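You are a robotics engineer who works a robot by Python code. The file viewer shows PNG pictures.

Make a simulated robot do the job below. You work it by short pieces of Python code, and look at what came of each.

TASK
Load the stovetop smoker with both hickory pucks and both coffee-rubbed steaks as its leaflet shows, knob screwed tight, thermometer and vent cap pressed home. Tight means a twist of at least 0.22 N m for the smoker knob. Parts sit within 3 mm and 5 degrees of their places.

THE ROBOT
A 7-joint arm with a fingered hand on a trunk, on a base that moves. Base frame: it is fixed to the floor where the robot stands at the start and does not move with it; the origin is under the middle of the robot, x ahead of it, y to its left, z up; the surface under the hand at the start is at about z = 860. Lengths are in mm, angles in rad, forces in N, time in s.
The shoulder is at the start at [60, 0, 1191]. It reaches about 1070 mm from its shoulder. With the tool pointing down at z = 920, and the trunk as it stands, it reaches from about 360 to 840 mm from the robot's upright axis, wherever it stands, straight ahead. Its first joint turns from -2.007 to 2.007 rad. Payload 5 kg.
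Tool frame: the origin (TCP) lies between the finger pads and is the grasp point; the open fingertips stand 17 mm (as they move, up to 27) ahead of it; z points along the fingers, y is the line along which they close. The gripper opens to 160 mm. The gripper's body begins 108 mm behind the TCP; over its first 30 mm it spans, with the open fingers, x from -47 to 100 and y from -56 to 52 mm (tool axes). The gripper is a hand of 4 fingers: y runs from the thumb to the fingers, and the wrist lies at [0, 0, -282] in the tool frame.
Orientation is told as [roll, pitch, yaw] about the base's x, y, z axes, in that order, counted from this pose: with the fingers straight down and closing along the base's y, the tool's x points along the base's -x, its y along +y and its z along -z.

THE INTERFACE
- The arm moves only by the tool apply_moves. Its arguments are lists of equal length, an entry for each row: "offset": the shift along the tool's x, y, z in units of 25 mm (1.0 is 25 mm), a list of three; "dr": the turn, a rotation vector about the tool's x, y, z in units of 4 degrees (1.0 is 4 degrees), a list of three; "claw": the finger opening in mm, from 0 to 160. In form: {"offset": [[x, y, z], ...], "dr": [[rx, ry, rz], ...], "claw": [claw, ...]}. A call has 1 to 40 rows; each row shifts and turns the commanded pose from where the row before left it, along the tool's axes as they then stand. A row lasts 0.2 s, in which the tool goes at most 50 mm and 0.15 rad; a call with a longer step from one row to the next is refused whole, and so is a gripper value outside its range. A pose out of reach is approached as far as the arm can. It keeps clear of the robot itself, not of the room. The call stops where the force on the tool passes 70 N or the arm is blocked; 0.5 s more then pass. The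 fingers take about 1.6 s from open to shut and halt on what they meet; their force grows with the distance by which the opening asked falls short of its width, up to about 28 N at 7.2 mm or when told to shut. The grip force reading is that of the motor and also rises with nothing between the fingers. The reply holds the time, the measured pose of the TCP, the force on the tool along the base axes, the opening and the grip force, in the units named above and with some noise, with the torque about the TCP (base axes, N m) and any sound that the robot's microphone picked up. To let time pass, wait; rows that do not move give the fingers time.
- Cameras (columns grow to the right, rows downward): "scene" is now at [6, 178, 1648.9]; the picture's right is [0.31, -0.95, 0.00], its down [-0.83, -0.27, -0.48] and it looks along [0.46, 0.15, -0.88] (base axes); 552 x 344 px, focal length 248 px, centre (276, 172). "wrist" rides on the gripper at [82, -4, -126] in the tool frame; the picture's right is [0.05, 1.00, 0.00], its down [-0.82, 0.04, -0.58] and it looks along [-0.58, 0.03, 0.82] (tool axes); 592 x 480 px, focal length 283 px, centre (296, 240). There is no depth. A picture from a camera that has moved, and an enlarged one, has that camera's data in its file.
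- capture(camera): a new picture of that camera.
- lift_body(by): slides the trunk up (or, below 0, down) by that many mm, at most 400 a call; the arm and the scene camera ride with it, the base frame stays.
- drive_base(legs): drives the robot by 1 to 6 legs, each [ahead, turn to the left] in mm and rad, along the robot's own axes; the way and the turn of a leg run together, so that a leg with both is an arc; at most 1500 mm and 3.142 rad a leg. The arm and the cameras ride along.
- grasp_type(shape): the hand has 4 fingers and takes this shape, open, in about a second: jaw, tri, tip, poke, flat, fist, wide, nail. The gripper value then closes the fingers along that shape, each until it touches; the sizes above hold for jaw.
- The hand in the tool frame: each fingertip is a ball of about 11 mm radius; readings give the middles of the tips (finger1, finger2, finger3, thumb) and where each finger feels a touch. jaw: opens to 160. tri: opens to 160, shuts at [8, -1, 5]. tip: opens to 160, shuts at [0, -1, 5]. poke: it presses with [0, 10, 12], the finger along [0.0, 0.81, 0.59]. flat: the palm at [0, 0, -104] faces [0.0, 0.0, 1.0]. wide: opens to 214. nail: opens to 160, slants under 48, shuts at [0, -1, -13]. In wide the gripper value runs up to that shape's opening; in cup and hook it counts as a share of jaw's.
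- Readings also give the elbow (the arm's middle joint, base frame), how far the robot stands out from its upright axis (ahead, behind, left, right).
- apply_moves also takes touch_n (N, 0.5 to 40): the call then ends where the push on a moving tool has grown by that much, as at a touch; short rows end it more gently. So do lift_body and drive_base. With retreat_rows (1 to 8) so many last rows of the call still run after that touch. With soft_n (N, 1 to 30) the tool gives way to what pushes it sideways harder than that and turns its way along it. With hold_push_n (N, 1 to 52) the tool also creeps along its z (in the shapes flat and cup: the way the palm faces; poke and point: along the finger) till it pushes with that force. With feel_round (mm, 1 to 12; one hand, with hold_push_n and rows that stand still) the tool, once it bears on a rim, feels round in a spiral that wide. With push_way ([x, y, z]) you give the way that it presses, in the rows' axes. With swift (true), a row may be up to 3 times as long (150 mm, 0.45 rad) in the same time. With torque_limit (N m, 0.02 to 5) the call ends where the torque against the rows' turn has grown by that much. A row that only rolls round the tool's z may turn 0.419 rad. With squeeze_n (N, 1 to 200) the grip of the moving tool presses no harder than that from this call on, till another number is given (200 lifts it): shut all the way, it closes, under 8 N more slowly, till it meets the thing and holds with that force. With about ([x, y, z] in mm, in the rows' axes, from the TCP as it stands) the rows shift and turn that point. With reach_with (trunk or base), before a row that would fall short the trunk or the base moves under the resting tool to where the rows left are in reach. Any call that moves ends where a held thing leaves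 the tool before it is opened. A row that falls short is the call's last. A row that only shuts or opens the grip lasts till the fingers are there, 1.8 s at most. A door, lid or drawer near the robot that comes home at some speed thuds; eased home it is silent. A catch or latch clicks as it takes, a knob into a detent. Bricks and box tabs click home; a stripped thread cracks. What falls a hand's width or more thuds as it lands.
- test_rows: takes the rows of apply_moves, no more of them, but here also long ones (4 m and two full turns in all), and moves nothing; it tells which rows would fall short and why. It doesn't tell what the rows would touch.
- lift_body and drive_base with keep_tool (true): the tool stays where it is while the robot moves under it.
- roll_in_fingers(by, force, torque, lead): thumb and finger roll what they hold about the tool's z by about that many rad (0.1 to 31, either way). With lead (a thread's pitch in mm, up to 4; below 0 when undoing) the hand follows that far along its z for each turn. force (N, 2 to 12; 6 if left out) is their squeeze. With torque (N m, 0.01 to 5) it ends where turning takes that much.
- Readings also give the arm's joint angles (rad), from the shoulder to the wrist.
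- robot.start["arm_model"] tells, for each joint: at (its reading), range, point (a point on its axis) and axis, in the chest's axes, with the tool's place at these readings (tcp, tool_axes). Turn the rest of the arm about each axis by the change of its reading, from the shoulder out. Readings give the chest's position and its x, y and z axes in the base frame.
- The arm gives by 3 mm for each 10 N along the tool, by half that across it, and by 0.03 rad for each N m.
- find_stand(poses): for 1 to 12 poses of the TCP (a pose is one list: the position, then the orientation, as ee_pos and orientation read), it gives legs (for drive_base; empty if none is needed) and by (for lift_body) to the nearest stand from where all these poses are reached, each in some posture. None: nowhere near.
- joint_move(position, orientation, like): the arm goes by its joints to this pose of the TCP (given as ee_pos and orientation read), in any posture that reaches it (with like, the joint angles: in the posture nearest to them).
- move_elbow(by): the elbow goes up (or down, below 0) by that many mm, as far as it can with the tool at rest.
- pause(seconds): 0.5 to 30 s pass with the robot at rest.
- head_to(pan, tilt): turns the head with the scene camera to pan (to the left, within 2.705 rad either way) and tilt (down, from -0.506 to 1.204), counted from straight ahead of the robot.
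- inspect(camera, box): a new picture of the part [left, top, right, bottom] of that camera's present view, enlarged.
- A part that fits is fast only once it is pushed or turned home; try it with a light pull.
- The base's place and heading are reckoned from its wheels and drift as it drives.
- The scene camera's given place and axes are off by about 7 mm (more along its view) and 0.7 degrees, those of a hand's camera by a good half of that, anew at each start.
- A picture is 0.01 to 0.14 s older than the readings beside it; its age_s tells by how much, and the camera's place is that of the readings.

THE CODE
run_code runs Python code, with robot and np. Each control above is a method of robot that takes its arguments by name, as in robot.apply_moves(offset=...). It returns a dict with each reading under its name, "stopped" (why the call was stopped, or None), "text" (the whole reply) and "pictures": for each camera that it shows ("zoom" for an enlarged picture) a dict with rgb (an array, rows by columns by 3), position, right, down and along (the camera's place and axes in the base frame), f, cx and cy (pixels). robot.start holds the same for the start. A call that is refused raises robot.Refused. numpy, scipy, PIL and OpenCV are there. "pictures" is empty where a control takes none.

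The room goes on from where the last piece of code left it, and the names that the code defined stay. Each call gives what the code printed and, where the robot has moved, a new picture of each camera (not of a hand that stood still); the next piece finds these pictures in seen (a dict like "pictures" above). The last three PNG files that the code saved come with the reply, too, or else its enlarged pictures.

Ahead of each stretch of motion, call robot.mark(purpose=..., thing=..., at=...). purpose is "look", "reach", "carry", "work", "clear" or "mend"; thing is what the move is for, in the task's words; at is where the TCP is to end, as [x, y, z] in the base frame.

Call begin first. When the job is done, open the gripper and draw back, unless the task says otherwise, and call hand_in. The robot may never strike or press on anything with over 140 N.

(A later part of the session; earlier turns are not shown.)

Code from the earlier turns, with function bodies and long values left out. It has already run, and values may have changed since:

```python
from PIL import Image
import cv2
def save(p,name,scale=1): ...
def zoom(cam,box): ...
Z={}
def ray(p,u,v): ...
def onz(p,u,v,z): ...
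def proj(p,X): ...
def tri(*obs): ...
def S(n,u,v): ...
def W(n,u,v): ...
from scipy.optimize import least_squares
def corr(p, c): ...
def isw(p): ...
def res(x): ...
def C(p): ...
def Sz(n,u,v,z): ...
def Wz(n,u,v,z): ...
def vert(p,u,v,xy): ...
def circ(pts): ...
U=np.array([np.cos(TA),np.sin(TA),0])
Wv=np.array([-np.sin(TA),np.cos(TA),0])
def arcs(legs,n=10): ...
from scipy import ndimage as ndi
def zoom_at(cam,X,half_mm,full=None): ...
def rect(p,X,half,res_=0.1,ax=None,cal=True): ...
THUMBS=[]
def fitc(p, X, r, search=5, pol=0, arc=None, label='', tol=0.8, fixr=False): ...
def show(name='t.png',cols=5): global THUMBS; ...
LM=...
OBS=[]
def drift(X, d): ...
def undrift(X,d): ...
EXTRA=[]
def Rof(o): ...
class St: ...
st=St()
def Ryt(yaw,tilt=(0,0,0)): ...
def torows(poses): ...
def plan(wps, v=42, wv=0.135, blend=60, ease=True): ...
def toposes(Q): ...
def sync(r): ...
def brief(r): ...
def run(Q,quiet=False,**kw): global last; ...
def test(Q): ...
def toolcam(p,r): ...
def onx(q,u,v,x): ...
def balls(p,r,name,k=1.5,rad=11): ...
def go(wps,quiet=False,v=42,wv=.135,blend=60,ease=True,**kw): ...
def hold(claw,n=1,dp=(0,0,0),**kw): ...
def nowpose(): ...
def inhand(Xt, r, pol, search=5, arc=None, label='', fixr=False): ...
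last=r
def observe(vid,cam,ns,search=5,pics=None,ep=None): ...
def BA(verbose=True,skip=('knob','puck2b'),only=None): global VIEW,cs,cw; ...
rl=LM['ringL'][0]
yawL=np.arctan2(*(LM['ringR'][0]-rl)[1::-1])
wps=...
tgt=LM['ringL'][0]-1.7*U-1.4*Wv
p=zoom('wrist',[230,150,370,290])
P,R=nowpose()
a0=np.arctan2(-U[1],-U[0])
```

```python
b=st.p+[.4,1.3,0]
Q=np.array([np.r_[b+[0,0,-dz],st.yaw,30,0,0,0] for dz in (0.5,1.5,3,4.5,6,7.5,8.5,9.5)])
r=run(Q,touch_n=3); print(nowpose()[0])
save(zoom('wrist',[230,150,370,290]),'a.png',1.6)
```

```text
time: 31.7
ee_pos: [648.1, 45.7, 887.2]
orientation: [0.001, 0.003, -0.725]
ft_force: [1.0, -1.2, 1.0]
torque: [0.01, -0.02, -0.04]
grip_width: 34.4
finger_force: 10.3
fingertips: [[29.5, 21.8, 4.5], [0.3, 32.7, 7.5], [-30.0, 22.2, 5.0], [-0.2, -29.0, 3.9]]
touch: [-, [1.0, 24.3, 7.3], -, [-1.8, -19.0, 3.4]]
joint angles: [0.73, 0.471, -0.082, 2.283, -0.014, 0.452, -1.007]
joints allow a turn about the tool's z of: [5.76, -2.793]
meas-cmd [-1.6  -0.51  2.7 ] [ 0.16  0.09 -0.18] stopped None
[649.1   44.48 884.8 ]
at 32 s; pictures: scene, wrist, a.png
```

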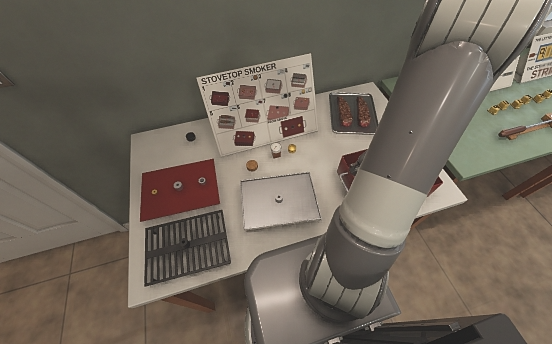

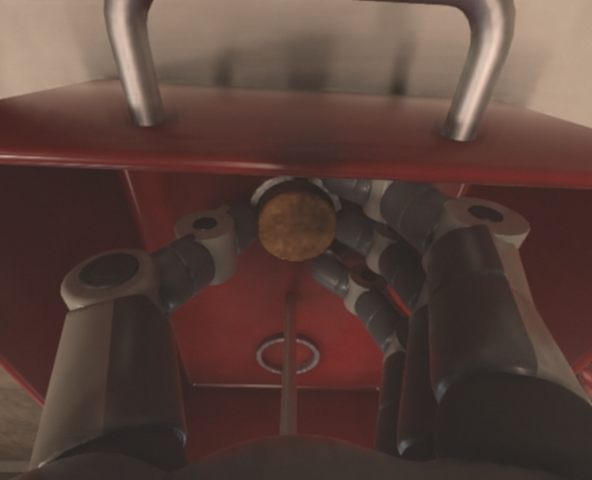

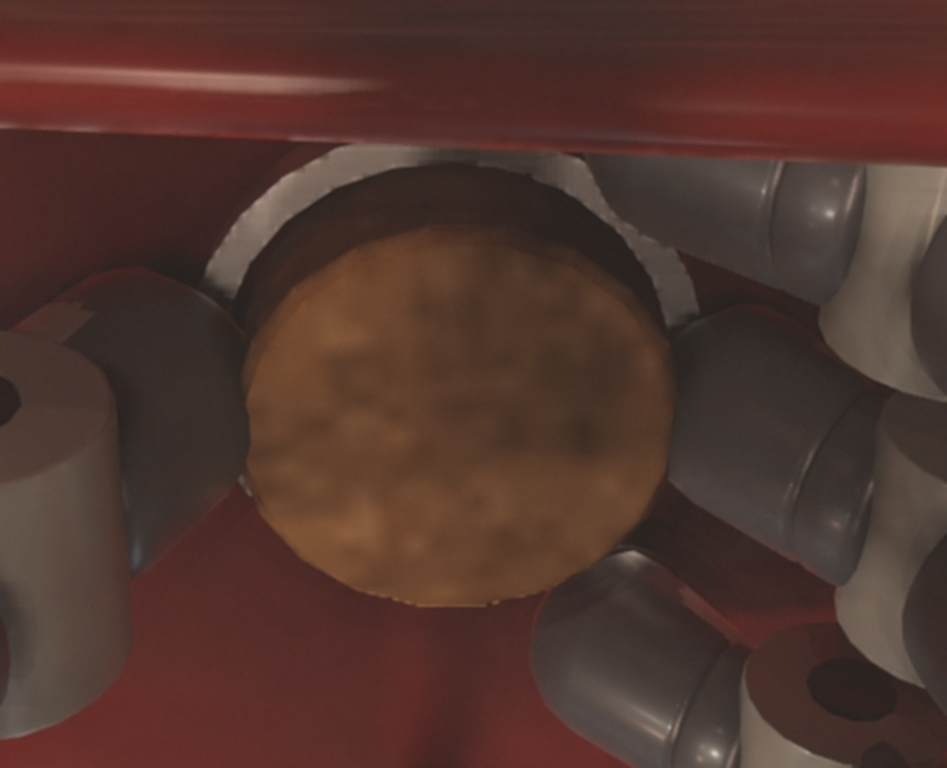

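```python
robot.mark(purpose='clear',thing='hickory puck',at=[650,45,1010])
b=st.p.copy()
r=run(np.array([np.r_[b+[0,0,1],st.yaw,53,0,0,0],np.r_[b+[0,0,1],st.yaw,53,0,0,0]]),quiet=True); print(r['grip_width'],r['ft_force'],r.get('touch'))
p1=LM['puck1'][0]
robot.mark(purpose='reach',thing='hickory puck',at=[p1[0],p1[1],878])
Q=plan([(b+[0,0,150],yawL,53,[0,0,0]),([p1[0],p1[1],1035],-1.4,62,[0,0,0]),([p1[0],p1[1],930],-1.4,62,[0,0,0])],blend=50)
r=run(Q)
observe('w7','wrist',['puck1'],4); show('a.png'); print(nowpose()[0])
```

```text
41.4 [-0.3, 0.2, -0.4] None
time: 36.8
ee_pos: [516.4, 444.5, 931.8]
orientation: [-0.002, 0.003, -1.403]
ft_force: [0.1, -0.6, 0.1]
torque: [0.03, -0.04, -0.03]
grip_width: 60.9
finger_force: 0.1
fingertips: [[30.3, 40.0, 6.3], [0.2, 41.6, 5.9], [-29.7, 39.7, 5.7], [-0.2, -43.3, 3.8]]
joint angles: [-0.065, 0.525, 0.108, 1.983, -0.278, 0.738, 0.716]
joints allow a turn about the tool's z of: [4.014, -4.189]
meas-cmd [-2.05 -0.73  1.8 ] [ 0.15  0.14 -0.17] stopped None
w7 puck1 [515.77 444.55 876.19] 43.57 shift [-2.69 -0.69]
[516.47 442.83 928.58]
at 37 s; pictures: scene, wrist, a.png
```

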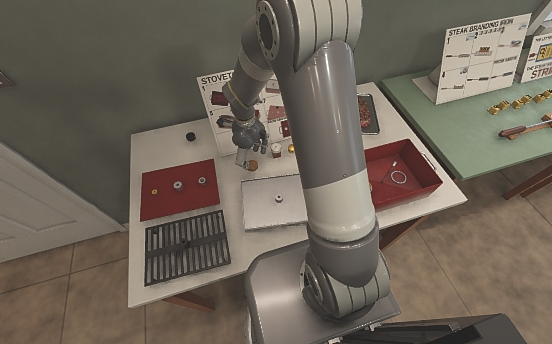

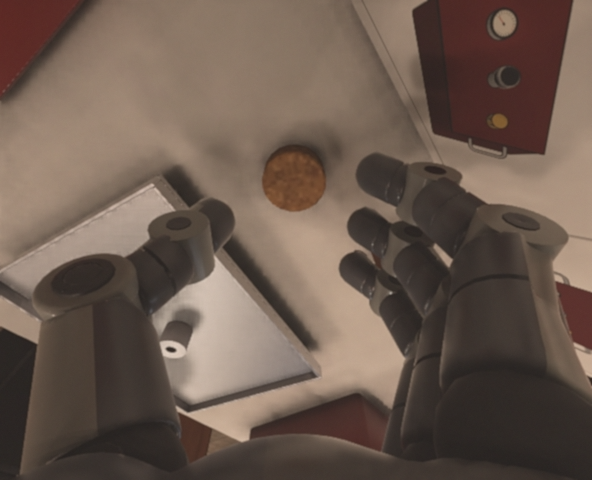

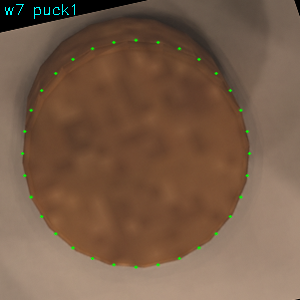

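```python
observe('w7','wrist',['tray hole'],5); observe('s7','scene',['tray hole','lid hub','ringR','rack hole','therm'],3); show('a.png',6)
BA()
Z['w7']=robot.capture(camera='wrist')['pictures']['wrist']; Z['w7_tray']=zoom('wrist',[0,165,330,425])
```

```text
w7 tray hole [439.65 278.3  905.26] 9.71 shift [-2.3   0.16]
s7 tray hole [442.11 278.25 905.26] 9.83 shift [0.17 0.11]
s7 lid hub [301.28 615.5  890.42] 28.02 shift [0.16 0.08]
s7 ringR [757.4  -48.28 869.61] 54.0 shift [0.1  0.14]
s7 rack hole [157.68 441.87 917.43] 9.84 shift [0.15 0.15]
s7 therm [615.87 396.84 911.48] 3.68 shift [0.1  0.09]
cost 5.9 n 64 cs [-3.54  2.42 -5.89] [ 0.08 -0.65 -0.01] cw [ 2.3  -0.11 -0.07] [-0.21 -0.09  0.11] sd [0.55 0.8  1.05] [0.08 0.07 0.07] drift {0: (array([ 2.64, -0.62]), np.float64(0.06)), 1: (array([-0.02,  0.87]), np.float64(0.03))}
   grommet [238.43 675.01 878.25] [0.74 0.78 1.32]
   lid hub [299.53 615.84 890.22] [0.66 0.59 1.12]
   lid vent [360.62 556.67 886.15] [0.62 0.53 1.11]
   puck1 [516.91 446.04 876.32] [0.53 0.48 0.96]
   puck2 [401.89 783.12 876.31] [0.75 0.67 0.98]
   rack hole [156.32 441.94 917.2 ] [0.62 0.57 1.18]
   ringL [651.98  45.64 868.48] [0.72 0.58 1.28]
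   ringR [757.53 -47.   868.48] [0.89 0.72 1.28]
   rod [704.76  -0.65 993.95] [0.8  0.63 1.21]
   therm [614.47 397.88 911.25] [0.62 0.51 1.12]
   tray hole [441.   278.98 904.88] [0.54 0.45 1.07]
at 37 s; pictures: a.png
```

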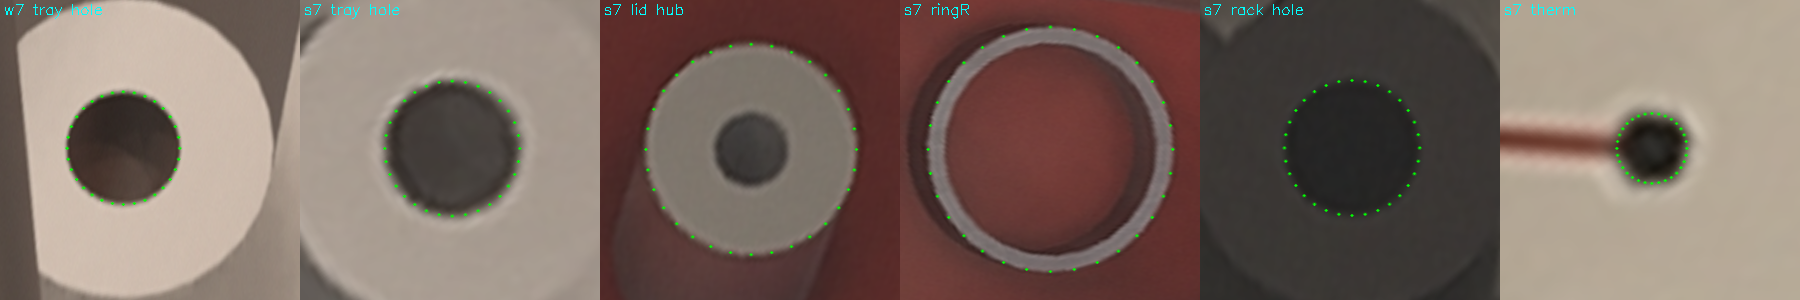

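```python
def cmd_for(T): return st.p+(np.array(T,float)-nowpose()[0])
p1=LM['puck1'][0]; T=p1-2*st.R[:,1]; T[2]=878.3
r=go([(cmd_for(T),-1.4,58)],v=15,touch_n=4); print(nowpose()[0],T)
print(inhand([0,2,2],21.7,0,label='puck')); show('a.png')
```

```text
time: 39.4
ee_pos: [515.0, 447.7, 879.9]
orientation: [0.0, 0.003, -1.403]
ft_force: [-0.5, -0.2, 0.0]
torque: [0.02, 0.0, 0.0]
grip_width: 59.6
finger_force: 0.0
fingertips: [[30.3, 40.0, 6.3], [0.1, 40.0, 5.8], [-29.7, 39.7, 5.7], [0.1, -41.8, 4.1]]
joint angles: [-0.07, 0.63, 0.108, 1.976, -0.279, 0.627, 0.778]
joints allow a turn about the tool's z of: [3.84, -4.363]
meas-cmd [-1.93 -0.41  0.18] [ 0.17  0.03 -0.17] stopped None
[514.47 446.52 880.15] [514.94 445.7  878.3 ]
(array([0.22, 1.54, 2.  ]), np.float64(42.99856730725844))
at 39 s; pictures: scene, wrist, a.png
```

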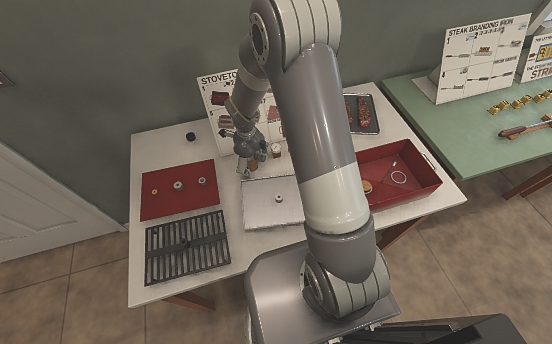

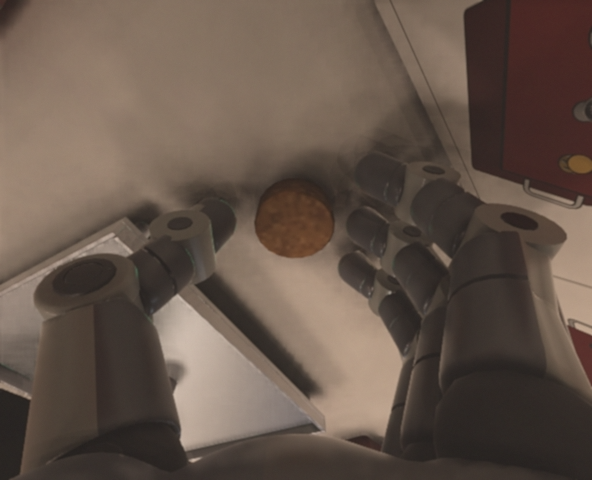

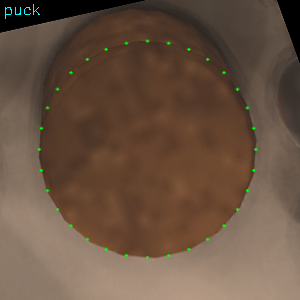

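```python
r=hold(30,3,dp=(0,-.5,-1.2),squeeze_n=10)
print(nowpose()[0],inhand([0,2.5,2.5],21.7,0,label='gripped'))
rr=LM['ringR'][0]; yawL=np.arctan2(*(rr-LM['ringL'][0])[1::-1]); yawR=yawL-np.pi
robot.mark(purpose='carry',thing='hickory puck',at=[rr[0],rr[1],886])
b=st.p.copy()
wps=[(b+[0,0,110],-1.4,30,[0,0,0]),(U*330+Wv*560+[0,0,1055],-2.6,30,[0,0,0]),([rr[0],rr[1],1060],yawR,30,[0,0,0]),([rr[0],rr[1],1020],yawR,30,[0,0,0])]
Q=plan(wps,blend=70); r=test(plan(wps+[([rr[0],rr[1],885],yawR,30,[0,0,0])],blend=70))
```

```text
time: 40.5
ee_pos: [514.0, 447.9, 880.3]
orientation: [0.0, 0.003, -1.403]
ft_force: [-0.7, 0.4, -0.4]
mean force: [-0.06, -0.06, 0.31]
torque: [-0.03, -0.01, 0.01]
grip_width: 38.4
finger_force: 9.6
fingertips: [[30.0, 26.1, 5.6], [-0.4, 31.9, 6.1], [-29.8, 25.5, 5.3], [0.3, -28.9, 3.0]]
touch: [-, [0.2, 24.1, 6.0], -, [0.3, -19.5, 2.8]]
joint angles: [-0.072, 0.632, 0.108, 1.979, -0.279, 0.621, 0.782]
joints allow a turn about the tool's z of: [3.84, -4.363]
meas-cmd [-2.93  0.29  1.78] [ 0.17  0.03 -0.17] stopped None
[514.11 446.9  878.87] (array([-2.33,  1.79,  2.49]), np.float64(43.07416001427061))
26 every row is in reach
fingertips at the last pose, as now bent (base frame): [[762.0, -87.0, 880.0], [735.0, -72.0, 879.0], [717.0, -48.0, 880.0], [776.0, -26.0, 882.0]]
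at 40 s; pictures: scene, wrist, 211_zoom.png
```

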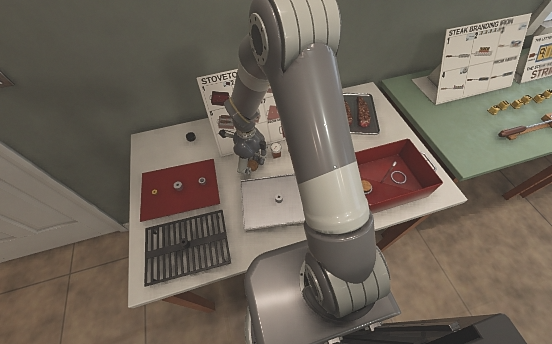

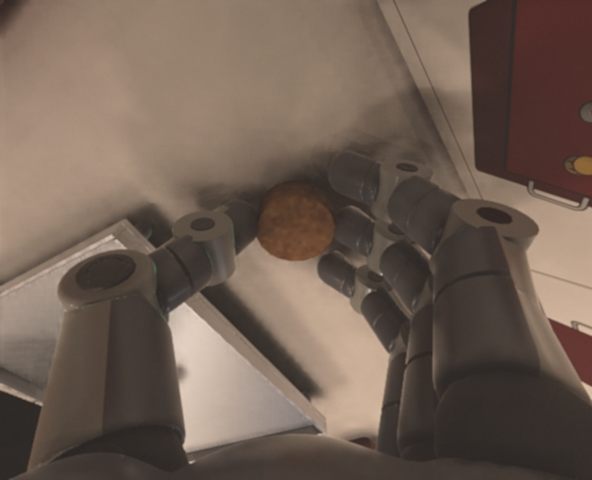

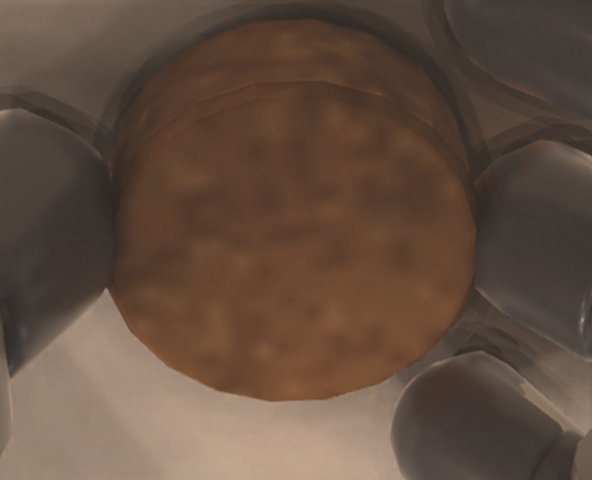

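```python
THUMBS.clear()
r=run(Q)
observe('w8','wrist',['ringR','rod'],4); print(inhand([-2,2,2.6],21.7,0,label='puck')); show('a.png')
BA(only=['ringL','ringR','rod']); print(nowpose()[0])
Z['w8']=robot.capture(camera='wrist')['pictures']['wrist']; Z['w8_pan']=zoom('wrist',[120,50,480,360])
observe('s8','scene',['tray hole','lid hub','rack hole','therm'],3); THUMBS.clear()
```

```text
time: 45.6
ee_pos: [756.0, -48.2, 1023.2]
orientation: [-0.001, 0.0, 2.42]
ft_force: [-0.8, 0.4, -0.3]
torque: [0.0, -0.04, -0.03]
grip_width: 36.6
finger_force: 10.5
fingertips: [[30.5, 24.2, 4.4], [-0.1, 32.0, 7.1], [-30.1, 23.9, 5.7], [0.3, -28.9, 3.0]]
touch: [-, [-0.5, 22.4, 5.8], -, [0.3, -18.7, 4.3]]
joint angles: [0.571, 0.445, -0.518, 1.887, 0.003, 1.03, 1.639]
joints allow a turn about the tool's z of: [2.967, -5.411]
meas-cmd [-1.53 -1.2   3.2 ] [ 0.04 -0.04 -0.07] stopped None
w8 ringR [755.89 -44.93 868.48] 54.05 shift [-1.64  2.07]
w8 rod [703.11   1.37 993.95] 5.96 shift [-1.66  2.03]
(array([-1.95,  1.76,  2.6 ]), np.float64(43.307727517097454))
cost 7.8 n 66 cs [-3.21  2.97 -5.31] [ 0.1  -0.7  -0.03] cw [ 2.36 -0.7  -0.34] [-0.22 -0.06  0.08] sd [0.36 0.74 1.04] [0.07 0.07 0.06] drift {0: (array([ 2.8 , -0.44]), np.float64(0.06)), 1: (array([0.11, 1.24]), np.float64(0.04))}
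   ringL [651.28  46.46 869.11] [0.32 0.31 1.22]
   ringR [756.62 -45.89 869.12] [0.39 0.36 1.22]
   rod [703.99   0.26 994.29] [0.34 0.32 1.17]
[ 755.87  -46.92 1019.95]
s8 tray hole [440.69 279.15 904.89] 9.78 shift [-0.07 -0.23]
s8 lid hub [299.11 615.69 890.37] 28.0 shift [-0.04 -0.23]
s8 rack hole [156.11 441.82 917.21] 9.89 shift [-0.07 -0.2 ]
s8 therm [613.81 398.04 911.33] 3.67 shift [-0.22 -0.29]
at 46 s; pictures: scene, wrist, a.png
```

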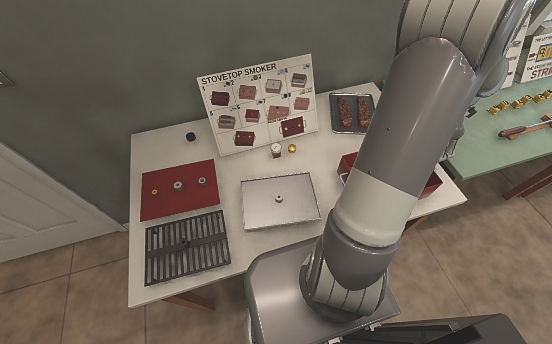

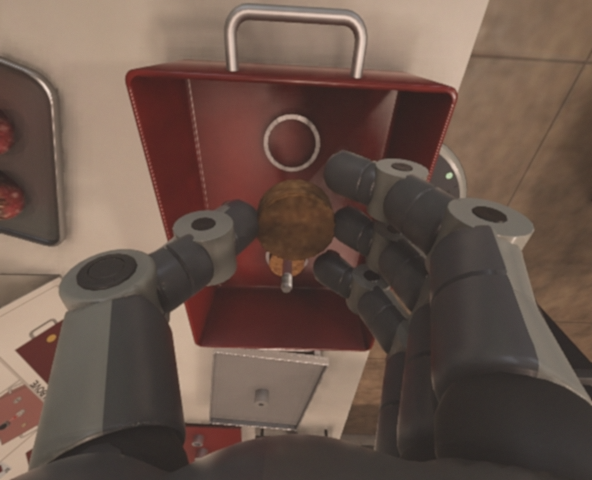

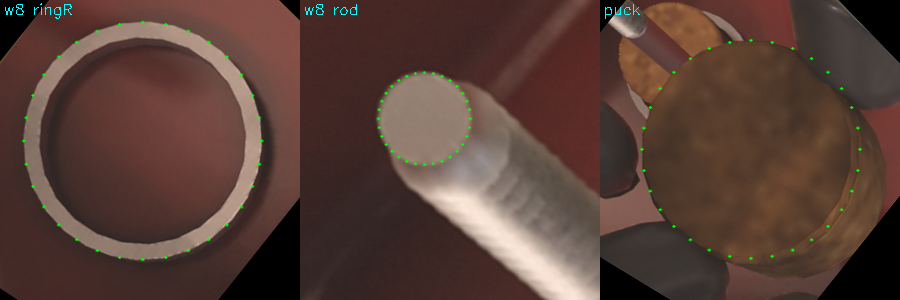

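```python
h,_=inhand([-2,2,2.6],21.7,0); THUMBS.clear(); print(h)
T=LM['ringR'][0]-st.R@[h[0],h[1],0]; T[2]=894
r=go([(cmd_for(T),yawR,30)],v=20); P,R=nowpose(); print(P,T)
p=zoom('wrist',[230,150,370,290]); a0=np.arctan2(U[1],U[0])
Yr=fitc(p,LM['ringR'][0],27,3,-1,arc=(a0+.45,.9),label='ring',fixr=True)[0]
Yp,d,_=fitc(p,P+R@h,21.7,3,0,label='top'); print(Yr,Yp,d,Yr-Yp)
X=LM['ringL'][0]+[0,0,12]; print('first puck',fitc(zoom_at('wrist',X,32),X,21.7,4,0,label='first')[:2],LM['ringL'][0])
show('a.png')
```

```text
[-1.17  2.02  2.6 ]
time: 47.8
ee_pos: [759.4, -46.0, 895.7]
orientation: [-0.001, 0.0, 2.42]
ft_force: [-0.6, -0.1, 0.4]
torque: [-0.02, 0.05, -0.02]
grip_width: 35.5
finger_force: 9.6
fingertips: [[30.5, 24.2, 4.4], [-0.1, 31.1, 6.5], [-29.9, 22.8, 4.3], [0.1, -30.3, 4.1]]
touch: [-, [0.1, 23.7, 6.1], -, [0.1, -19.5, 3.8]]
joint angles: [0.648, 0.67, -0.422, 1.923, 0.248, 0.742, 1.6]
joints allow a turn about the tool's z of: [2.618, -5.585]
meas-cmd [-1.09 -0.77  1.65] [ 0.04 -0.04 -0.07] stopped None
[757.14 -44.96 893.86] [758.83 -45.15 894.  ]
[755.05 -45.73 869.12] [755.49 -45.23 891.26] 42.94737384866962 [ -0.44  -0.5  -22.14]
first puck (array([649.35,  47.61, 881.11]), np.float64(43.667036370837806)) [651.28  46.46 869.11]
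at 48 s; pictures: scene, wrist, a.png
```

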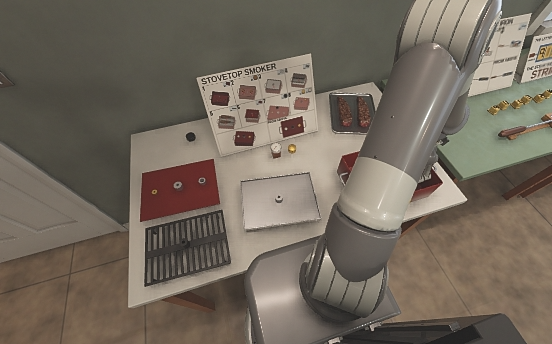

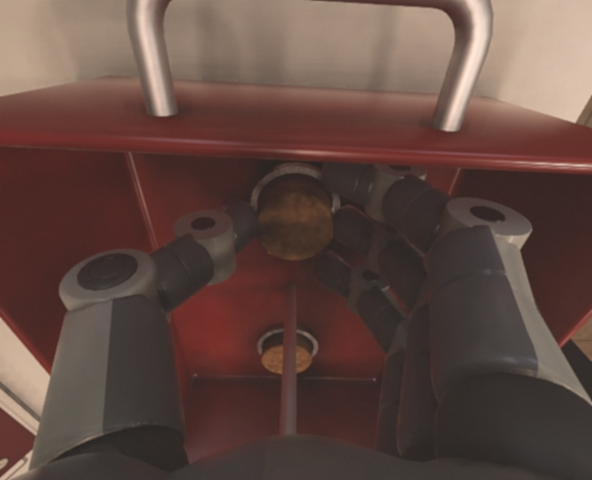

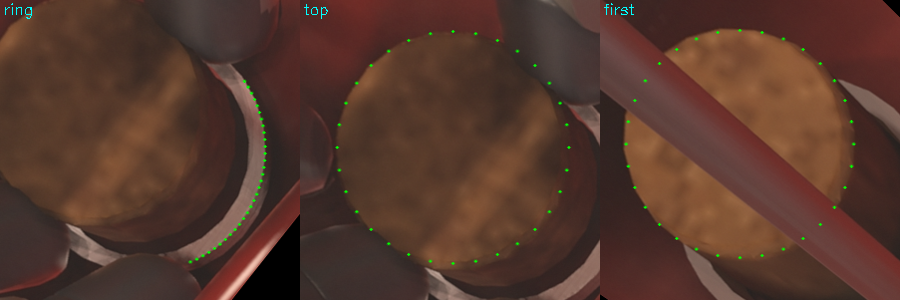

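```python
b=st.p+[-.5,-.5,0]
Q=np.array([np.r_[b+[0,0,-dz],st.yaw,30,0,0,0] for dz in (1,2.5,4,5.5,7,8.5,9.5,10.5)])
r=run(Q,touch_n=3); print(nowpose()[0])
save(zoom('wrist',[230,150,370,290]),'a.png',1.6)
```

```text
time: 49.7
ee_pos: [759.3, -46.1, 886.5]
orientation: [0.001, 0.001, 2.42]
ft_force: [-0.7, 0.4, 2.3]
torque: [-0.09, 0.08, 0.0]
grip_width: 35.5
finger_force: 10.4
fingertips: [[30.5, 24.2, 4.4], [-0.1, 31.1, 6.5], [-29.9, 22.8, 4.3], [0.1, -30.3, 4.1]]
touch: [-, [0.7, 24.4, 9.3], -, [-0.1, -20.2, 4.1]]
joint angles: [0.653, 0.691, -0.415, 1.92, 0.264, 0.724, 1.599]
joints allow a turn about the tool's z of: [2.618, -5.585]
meas-cmd [-0.69 -0.37  2.95] [-0.08 -0.01 -0.07] stopped None
[758.73 -46.35 884.48]
at 50 s; pictures: scene, wrist, a.png
```

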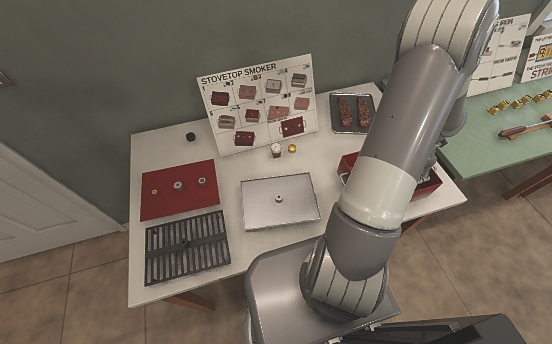

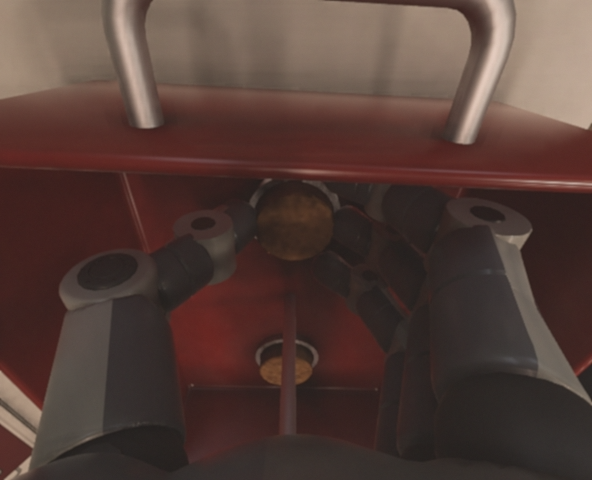

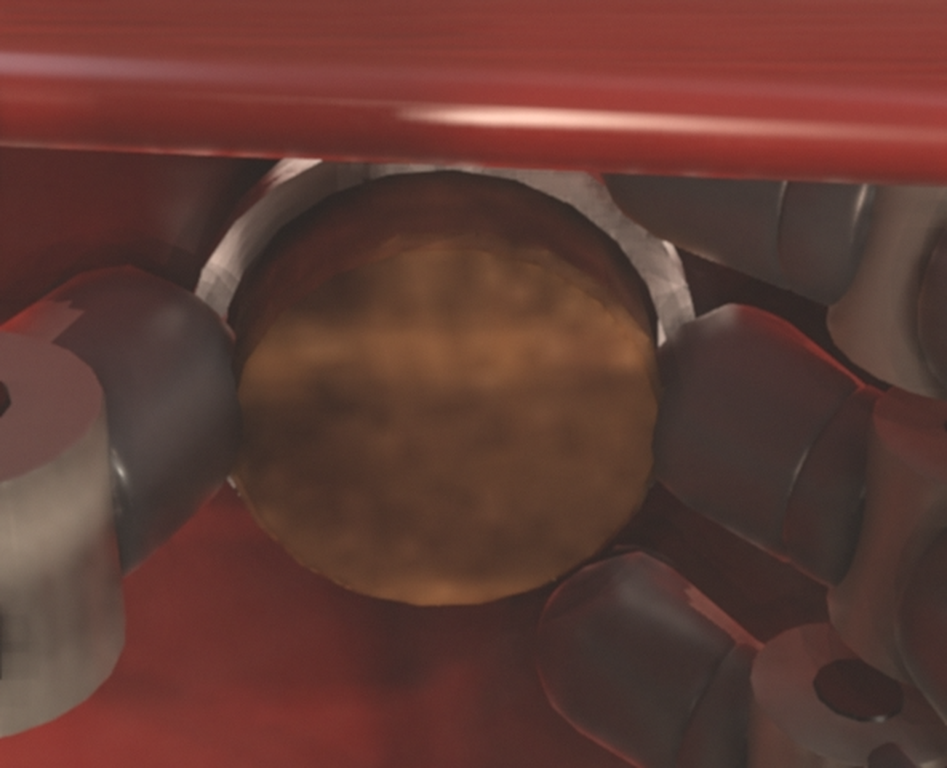

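```python
robot.mark(purpose='clear',thing='hickory puck',at=[758,-46,1040])
r=hold(52,1,quiet=True); print(r['grip_width'],r['ft_force'],r.get('touch'))
b=st.p.copy(); th=LM['tray hole'][0]; yT=np.radians(-50.05)-np.pi/2
robot.mark(purpose='reach',thing='drip tray',at=[th[0],th[1],900])
wps=[(b+[0,0,175],yawR,52,[0,0,0]),(U*330+Wv*500+[0,0,1060],-3.0,48,[0,0,0]),([th[0],th[1],1030],yT,45,[0,0,0]),([th[0],th[1],945],yT,45,[0,0,0])]
Q=plan(wps,blend=45); r=test(plan(wps+[([th[0],th[1],900],yT,45,[0,0,0])],blend=45))
if r['text'].startswith('every'):
    r=run(Q)
    observe('w10','wrist',['tray hole'],4); observe('s10','scene',['lid hub','rack hole','rod'],3)
    for k in ('ringL','ringR'):
        X=LM[k][0]+[0,0,12]; print(k,fitc(zoom_at('scene',X,36),X,21.7,4,0,label=k)[:2],X)
    show('a.png',6); print(nowpose()[0])
```

```text
52.1 [-0.2, -0.1, 0.0] None
20 every row is in reach
fingertips at the last pose, as now bent (base frame): [[486.0, 271.0, 895.0], [464.0, 250.0, 895.0], [440.0, 232.0, 895.0], [416.0, 308.0, 897.0]]
time: 55.2
ee_pos: [438.0, 278.6, 947.4]
orientation: [0.004, 0.001, -2.449]
ft_force: [-0.2, 0.0, 0.5]
torque: [-0.01, 0.0, 0.0]
grip_width: 46.0
finger_force: 0.0
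fingertips: [[29.6, 33.3, 5.0], [-0.1, 33.2, 6.8], [-29.7, 32.5, 6.1], [0.2, -35.7, 4.1]]
joint angles: [-0.105, 0.169, -0.017, 2.515, -0.134, 0.531, 1.679]
joints allow a turn about the tool's z of: [3.316, -5.411]
meas-cmd [-2.77 -0.78  2.4 ] [-0.14 -0.19 -0.27] stopped None
w10 tray hole [440.82 279.83 904.89] 9.89 shift [0.05 0.45]
s10 lid hub [299.24 615.75 890.37] 28.0 shift [ 0.09 -0.17]
s10 rack hole [156.22 441.87 917.21] 9.88 shift [ 0.04 -0.15]
s10 rod [701.5   -2.77 994.29] 5.39 shift [-2.49 -3.02]
ringL (array([650.05,  46.35, 881.11]), np.float64(43.45195721816585)) [651.28  46.46 881.11]
ringR (array([757.07, -48.17, 881.12]), np.float64(43.25394361643527)) [756.62 -45.89 881.12]
[437.53 279.83 945.77]
at 55 s; pictures: scene, wrist, a.png
```

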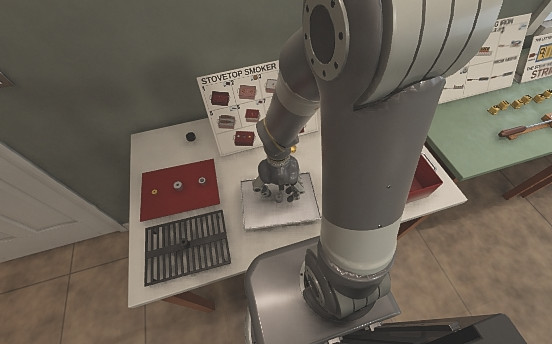

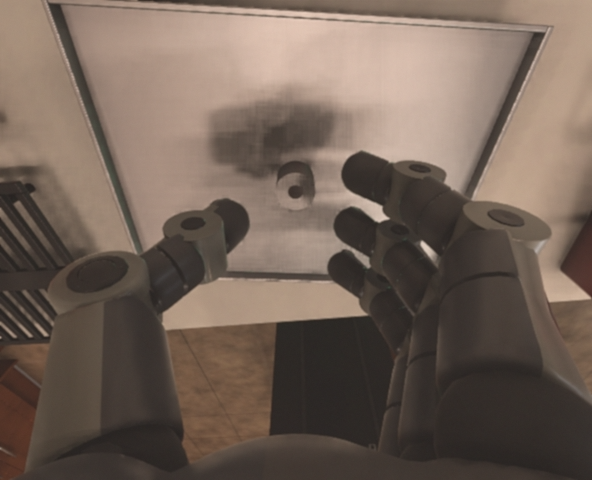

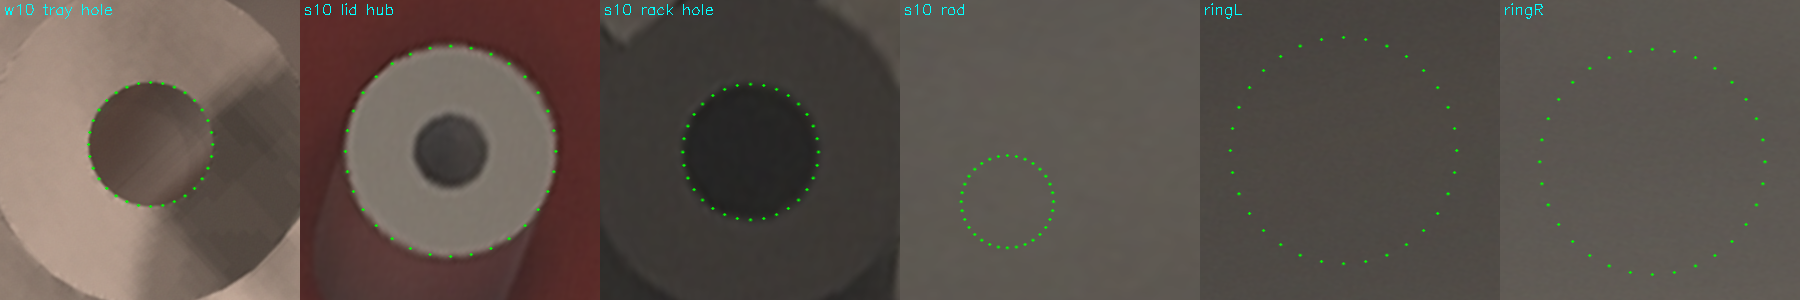

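```python
OBS[:]=[o for o in OBS if not(o[0]=='s10' and o[2]=='rod')]
def fitline(p,A,B,search=4,pol=0,n=60,draw=None):
    # edge near the 3D segment A-B, sought level and square to it (normal: to the right of A->B); gives points on it
    A,B=np.array(A,float),np.array(B,float); L=np.linalg.norm(B-A); e=(B-A)/L; nr=np.array([e[1],-e[0],0]); q=C(p)
    s=np.linspace(0,L,n); t=np.arange(-search,search+.01,.05)
    G=A+s[:,None,None]*e+t[None,:,None]*nr; uv=proj(q,G)-.5
    im=cv2.remap(p['rgb'].astype(np.float32),uv[...,0].astype(np.float32),uv[...,1].astype(np.float32),cv2.INTER_CUBIC,borderMode=cv2.BORDER_REPLICATE)
    g=ndi.gaussian_filter1d(im,4,axis=1,order=1); g=np.linalg.norm(g,axis=2) if pol==0 else np.maximum(pol*g.sum(2),0)
    best=(-1,0,0); x=np.linspace(-1,1,n); m=len(t)
    for sl in np.arange(-m*.45,m*.45,1.):
        idx=(np.arange(m)[None]+sl*x[:,None]).round().astype(int); ok=(idx>=0)&(idx<m)
        sc=(np.sqrt(np.take_along_axis(g,idx.clip(0,m-1),1))*ok).sum(0); k=sc.argmax()
        if sc[k]>best[0]: best=(sc[k],k,sl)
    c=best[1]+best[2]*x; pts=[]
    for i in range(n):
        lo,hi=int(max(0,c[i]-10)),int(min(m,c[i]+11)); pts.append(lo+g[i,lo:hi].argmax() if hi>lo else c[i])
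    f=least_squares(lambda a:a[0]+a[1]*x-pts,[best[1],best[2]],loss='cauchy',f_scale=2).x
    a,b=A+nr*(t[0]+.05*(f[0]-f[1])),B+nr*(t[0]+.05*(f[0]+f[1]))
    if draw is not None:
        k=draw.shape[1]/p['rgb'].shape[1]
        for w in np.linspace(0,1,25):
            u,v=proj(q,a+(b-a)*w)*k-.5; cv2.circle(draw,(int(u*16),int(v*16)),18,(0,255,0),-1,cv2.LINE_AA,4)
    return a,b
def fitrect(p,c,yaw,L,Wd,sides=(0,1,2,3),search=4,pol=0,frac=.85,name=None,rng={}):
    # sides: 0 near long, 1 right short, 2 far long, 3 left short
    e=np.array([np.cos(yaw),np.sin(yaw),0]);f=np.array([-e[1],e[0],0]); c=np.array(c,float); K=[c-e*L/2-f*Wd/2,c+e*L/2-f*Wd/2,c+e*L/2+f*Wd/2,c-e*L/2+f*Wd/2]
    im=cv2.resize(p['rgb'],None,fx=1.6,fy=1.6,interpolation=cv2.INTER_CUBIC); out={}
    for s_ in sides:
        A,B=K[s_],K[(s_+1)%4]; lo,hi=rng.get(s_,((1-frac)/2,(1+frac)/2))
        a,b=fitline(p,A+(B-A)*lo,A+(B-A)*hi,search,pol[s_] if isinstance(pol,dict) else pol,draw=im); d=b-a; ang=np.arctan2(d[1],d[0])-s_*np.pi/2; ang=(ang-yaw+np.pi)%(2*np.pi)-np.pi+yaw
        nr=np.array([d[1],-d[0],0])/np.linalg.norm(d); out[s_]=(ang,(a-c)@nr,a,b); print('  side',s_,'yaw',round(np.degrees(ang),2),'dist',round((a-c)@nr,2))
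    if name: Image.fromarray(im).save(name)
    return out
th=LM['tray hole'][0]
p=robot.capture(camera='wrist')['pictures']['wrist']
o=fitrect(p,[th[0],th[1],891.8],np.radians(-50.05),249,180,sides=(2,3,1),search=2.5,name='a.png',rng={3:(.05,.55),1:(.5,.95)})
o=fitrect(Z['s5_tray'],[th[0],th[1],891.8],np.radians(-50.05),249,180,search=2.5,name='b.png')
T=np.array([440.8,279.8,900.5])-1.2*st.R[:,1]
r=go([(cmd_for(T),yT+.004,42)],v=15,touch_n=4); print(nowpose()[0],T)
print(inhand([0,1,nowpose()[0][2]-904.9],4.9,1,label='hole')); show('c.png')
```

```text
side 2 yaw -50.07 dist 91.8
  side 3 yaw -49.92 dist 124.73
  side 1 yaw -50.05 dist 124.16
  side 0 yaw -50.12 dist 91.8
  side 1 yaw -50.05 dist 124.69
  side 2 yaw -50.1 dist 89.23
  side 3 yaw -50.12 dist 123.39
time: 57.8
ee_pos: [440.2, 280.9, 903.5]
orientation: [0.004, 0.001, -2.442]
ft_force: [0.0, -0.8, 3.0]
torque: [0.01, -0.05, -0.03]
grip_width: 42.7
finger_force: 0.0
fingertips: [[30.1, 30.9, 7.4], [0.3, 31.3, 6.7], [-30.6, 31.8, 6.4], [-0.1, -33.6, 3.4]]
touch: [[31.0, 30.6, 18.3], -, -, [1.2, -38.3, 18.5]]
joint angles: [-0.103, 0.311, -0.019, 2.515, -0.084, 0.367, 1.705]
joints allow a turn about the tool's z of: [3.142, -5.585]
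stopped in row 5: the force on the tool changed by as much as was asked; the commanded pose now lies on the row's line, as far along as the tool got
meas-cmd [-3.07  0.63  3.77] [-0.14 -0.19 -0.1 ] stopped stopped in row 5: the force on the tool changed by as much as was asked; the commanded pose now lies on the row's line, as far along as the tool got
[441.34 280.8  901.62] [440.03 280.72 900.5 ]
(array([ 0.18,  1.16, -3.28]), np.float64(9.926357372716986))
at 58 s; pictures: scene, wrist, a.png, b.png, c.png
```

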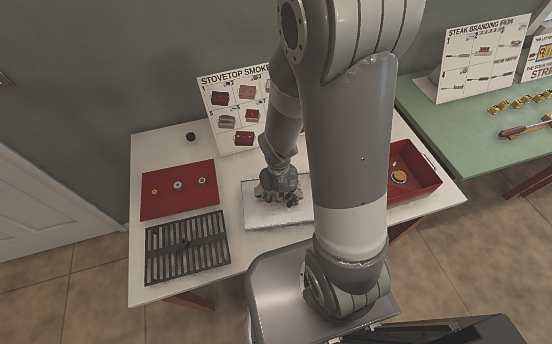

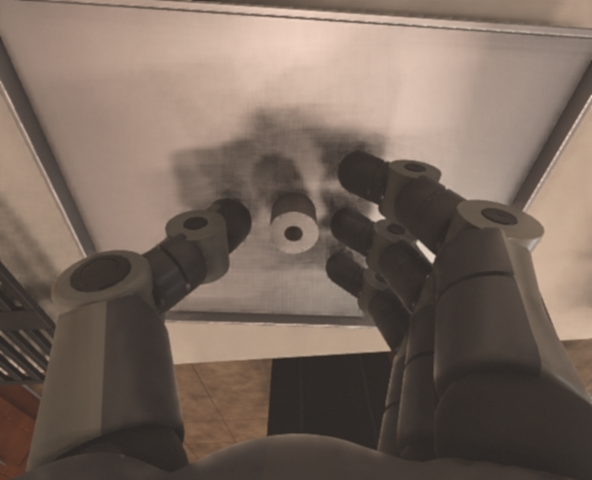

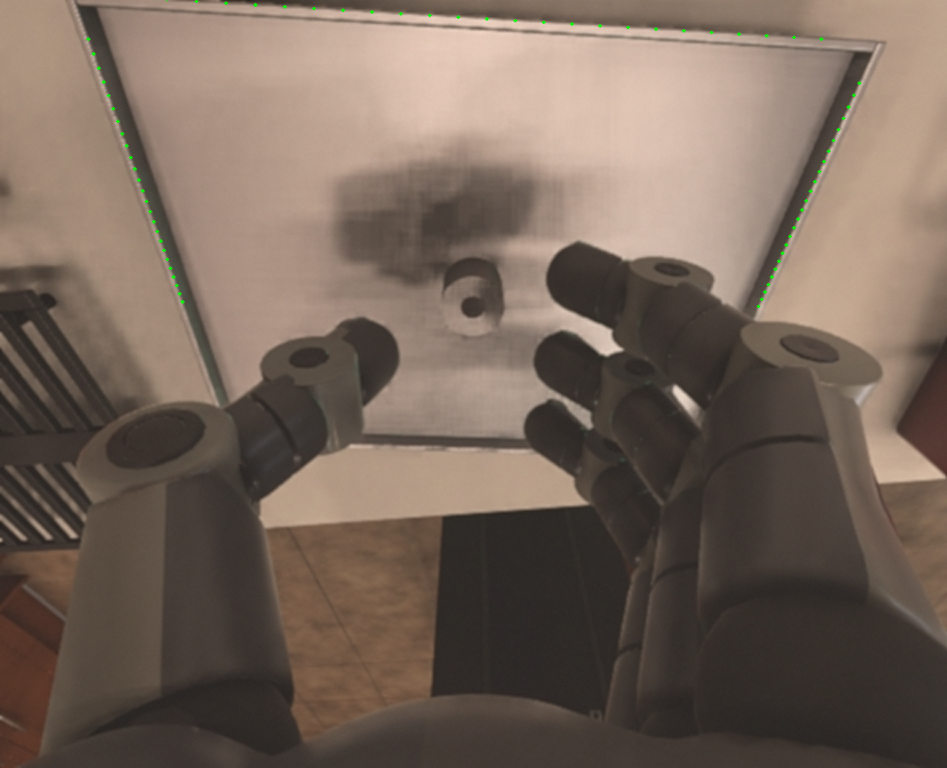

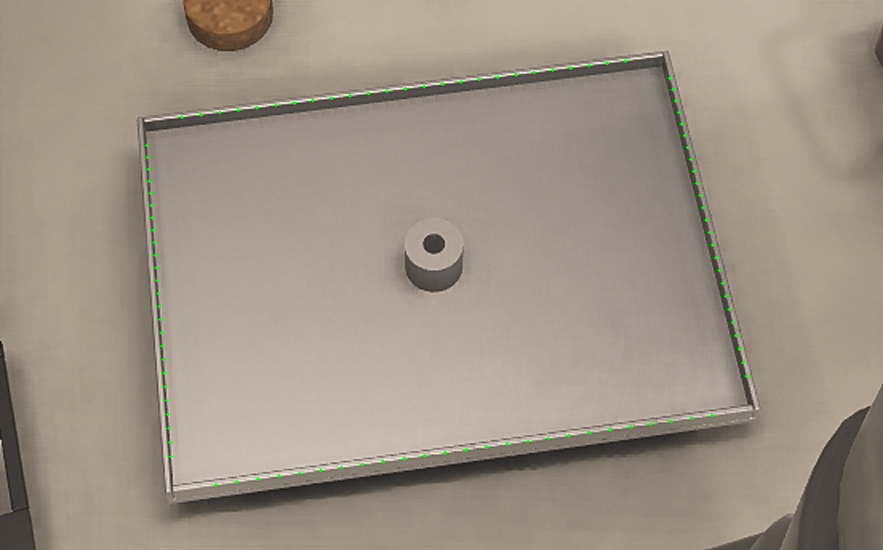

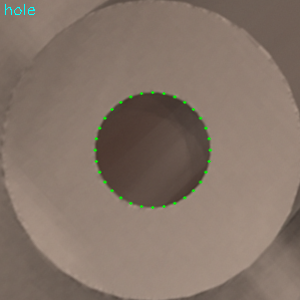

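```python
def run(Q,quiet=False,**kw):
    global last
    for i in range(0,len(Q),40):
        q=Q[i:i+40]; q0=np.r_[st.p,st.yaw,st.claw,st.tilt]; r=robot.apply_moves(**torows(toposes(q)),**kw); last=r; e=q[-1]
        if r['stopped']:
            A=np.vstack([q0,q]); t=np.linspace(0,len(A)-1,len(A)*40); D=np.stack([np.interp(t,np.arange(len(A)),A[:,j]) for j in range(8)],1)
            dy=(D[:,3]-r['orientation'][2]+np.pi)%(2*np.pi)-np.pi
            e=D[(np.linalg.norm(D[:,:3]-r['ee_pos'],axis=1)+30*np.abs(dy)).argmin()]
        st.p=e[:3].copy();st.yaw=e[3];st.claw=e[4];st.tilt=e[5:8].copy();st.R=Ryt(st.yaw,st.tilt)
        if r['stopped']: break
    if not quiet: brief(r)
    return r
st.p=np.array([443.1,280.2,903.3]); st.yaw=yT+.004; st.tilt=np.zeros(3); st.R=Ryt(st.yaw)
b=st.p+[0,0,1.5]
r=run(np.array([np.r_[b,st.yaw,42,0,0,0],np.r_[b,st.yaw,8,0,0,0],np.r_[b,st.yaw,8,0,0,0],np.r_[b,st.yaw,8,0,0,0]]),squeeze_n=26)
P,R=nowpose(); print(P,inhand([0,1,P[2]-904.9],4.9,1,label='hole')); show('c.png')
rod=LM['rod'][0]
for n,k in (('w5_pan','a.png'),('w8_pan','b.png')):
    print(n); o=fitrect(Z[n],[rod[0],rod[1],956.5],np.radians(-41.25),258,190,search=2.2,name=k,rng={0:(.6,.95),2:(.05,.4)} if n=='w8_pan' else {0:(.05,.4),2:(.6,.95)})
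```

```text
time: 59.4
ee_pos: [441.9, 278.8, 904.8]
orientation: [0.008, -0.002, -2.44]
ft_force: [-0.1, 0.8, 0.2]
mean force: [-0.23, 0.21, 0.25]
torque: [-0.19, -0.15, -0.02]
grip_width: 13.4
finger_force: 24.1
fingertips: [[30.1, 2.6, 2.6], [-0.3, 24.8, 8.0], [-30.1, 5.8, 1.9], [-0.4, -17.2, 2.4]]
touch: [-, [-0.9, 18.7, 8.4], -, [-0.8, -9.2, 2.7]]
joint angles: [-0.11, 0.307, -0.026, 2.517, -0.094, 0.372, 1.709]
joints allow a turn about the tool's z of: [3.142, -5.585]
meas-cmd [-1.2 -1.4  0. ] [-0.42 -0.21  0.02] stopped None
[442.08 279.65 901.8 ] (array([ 0.46,  5.01, -3.07]), np.float64(9.851418137323003))
w5_pan
  side 0 yaw -41.22 dist 96.75
  side 1 yaw -41.41 dist 130.67
  side 2 yaw -41.65 dist 95.75
  side 3 yaw -41.22 dist 130.87
w8_pan
  side 0 yaw -41.18 dist 96.86
  side 1 yaw -41.25 dist 130.83
  side 2 yaw -40.77 dist 95.93
  side 3 yaw -41.39 dist 130.53
at 59 s; pictures: scene, wrist, c.png, a.png, b.png
```

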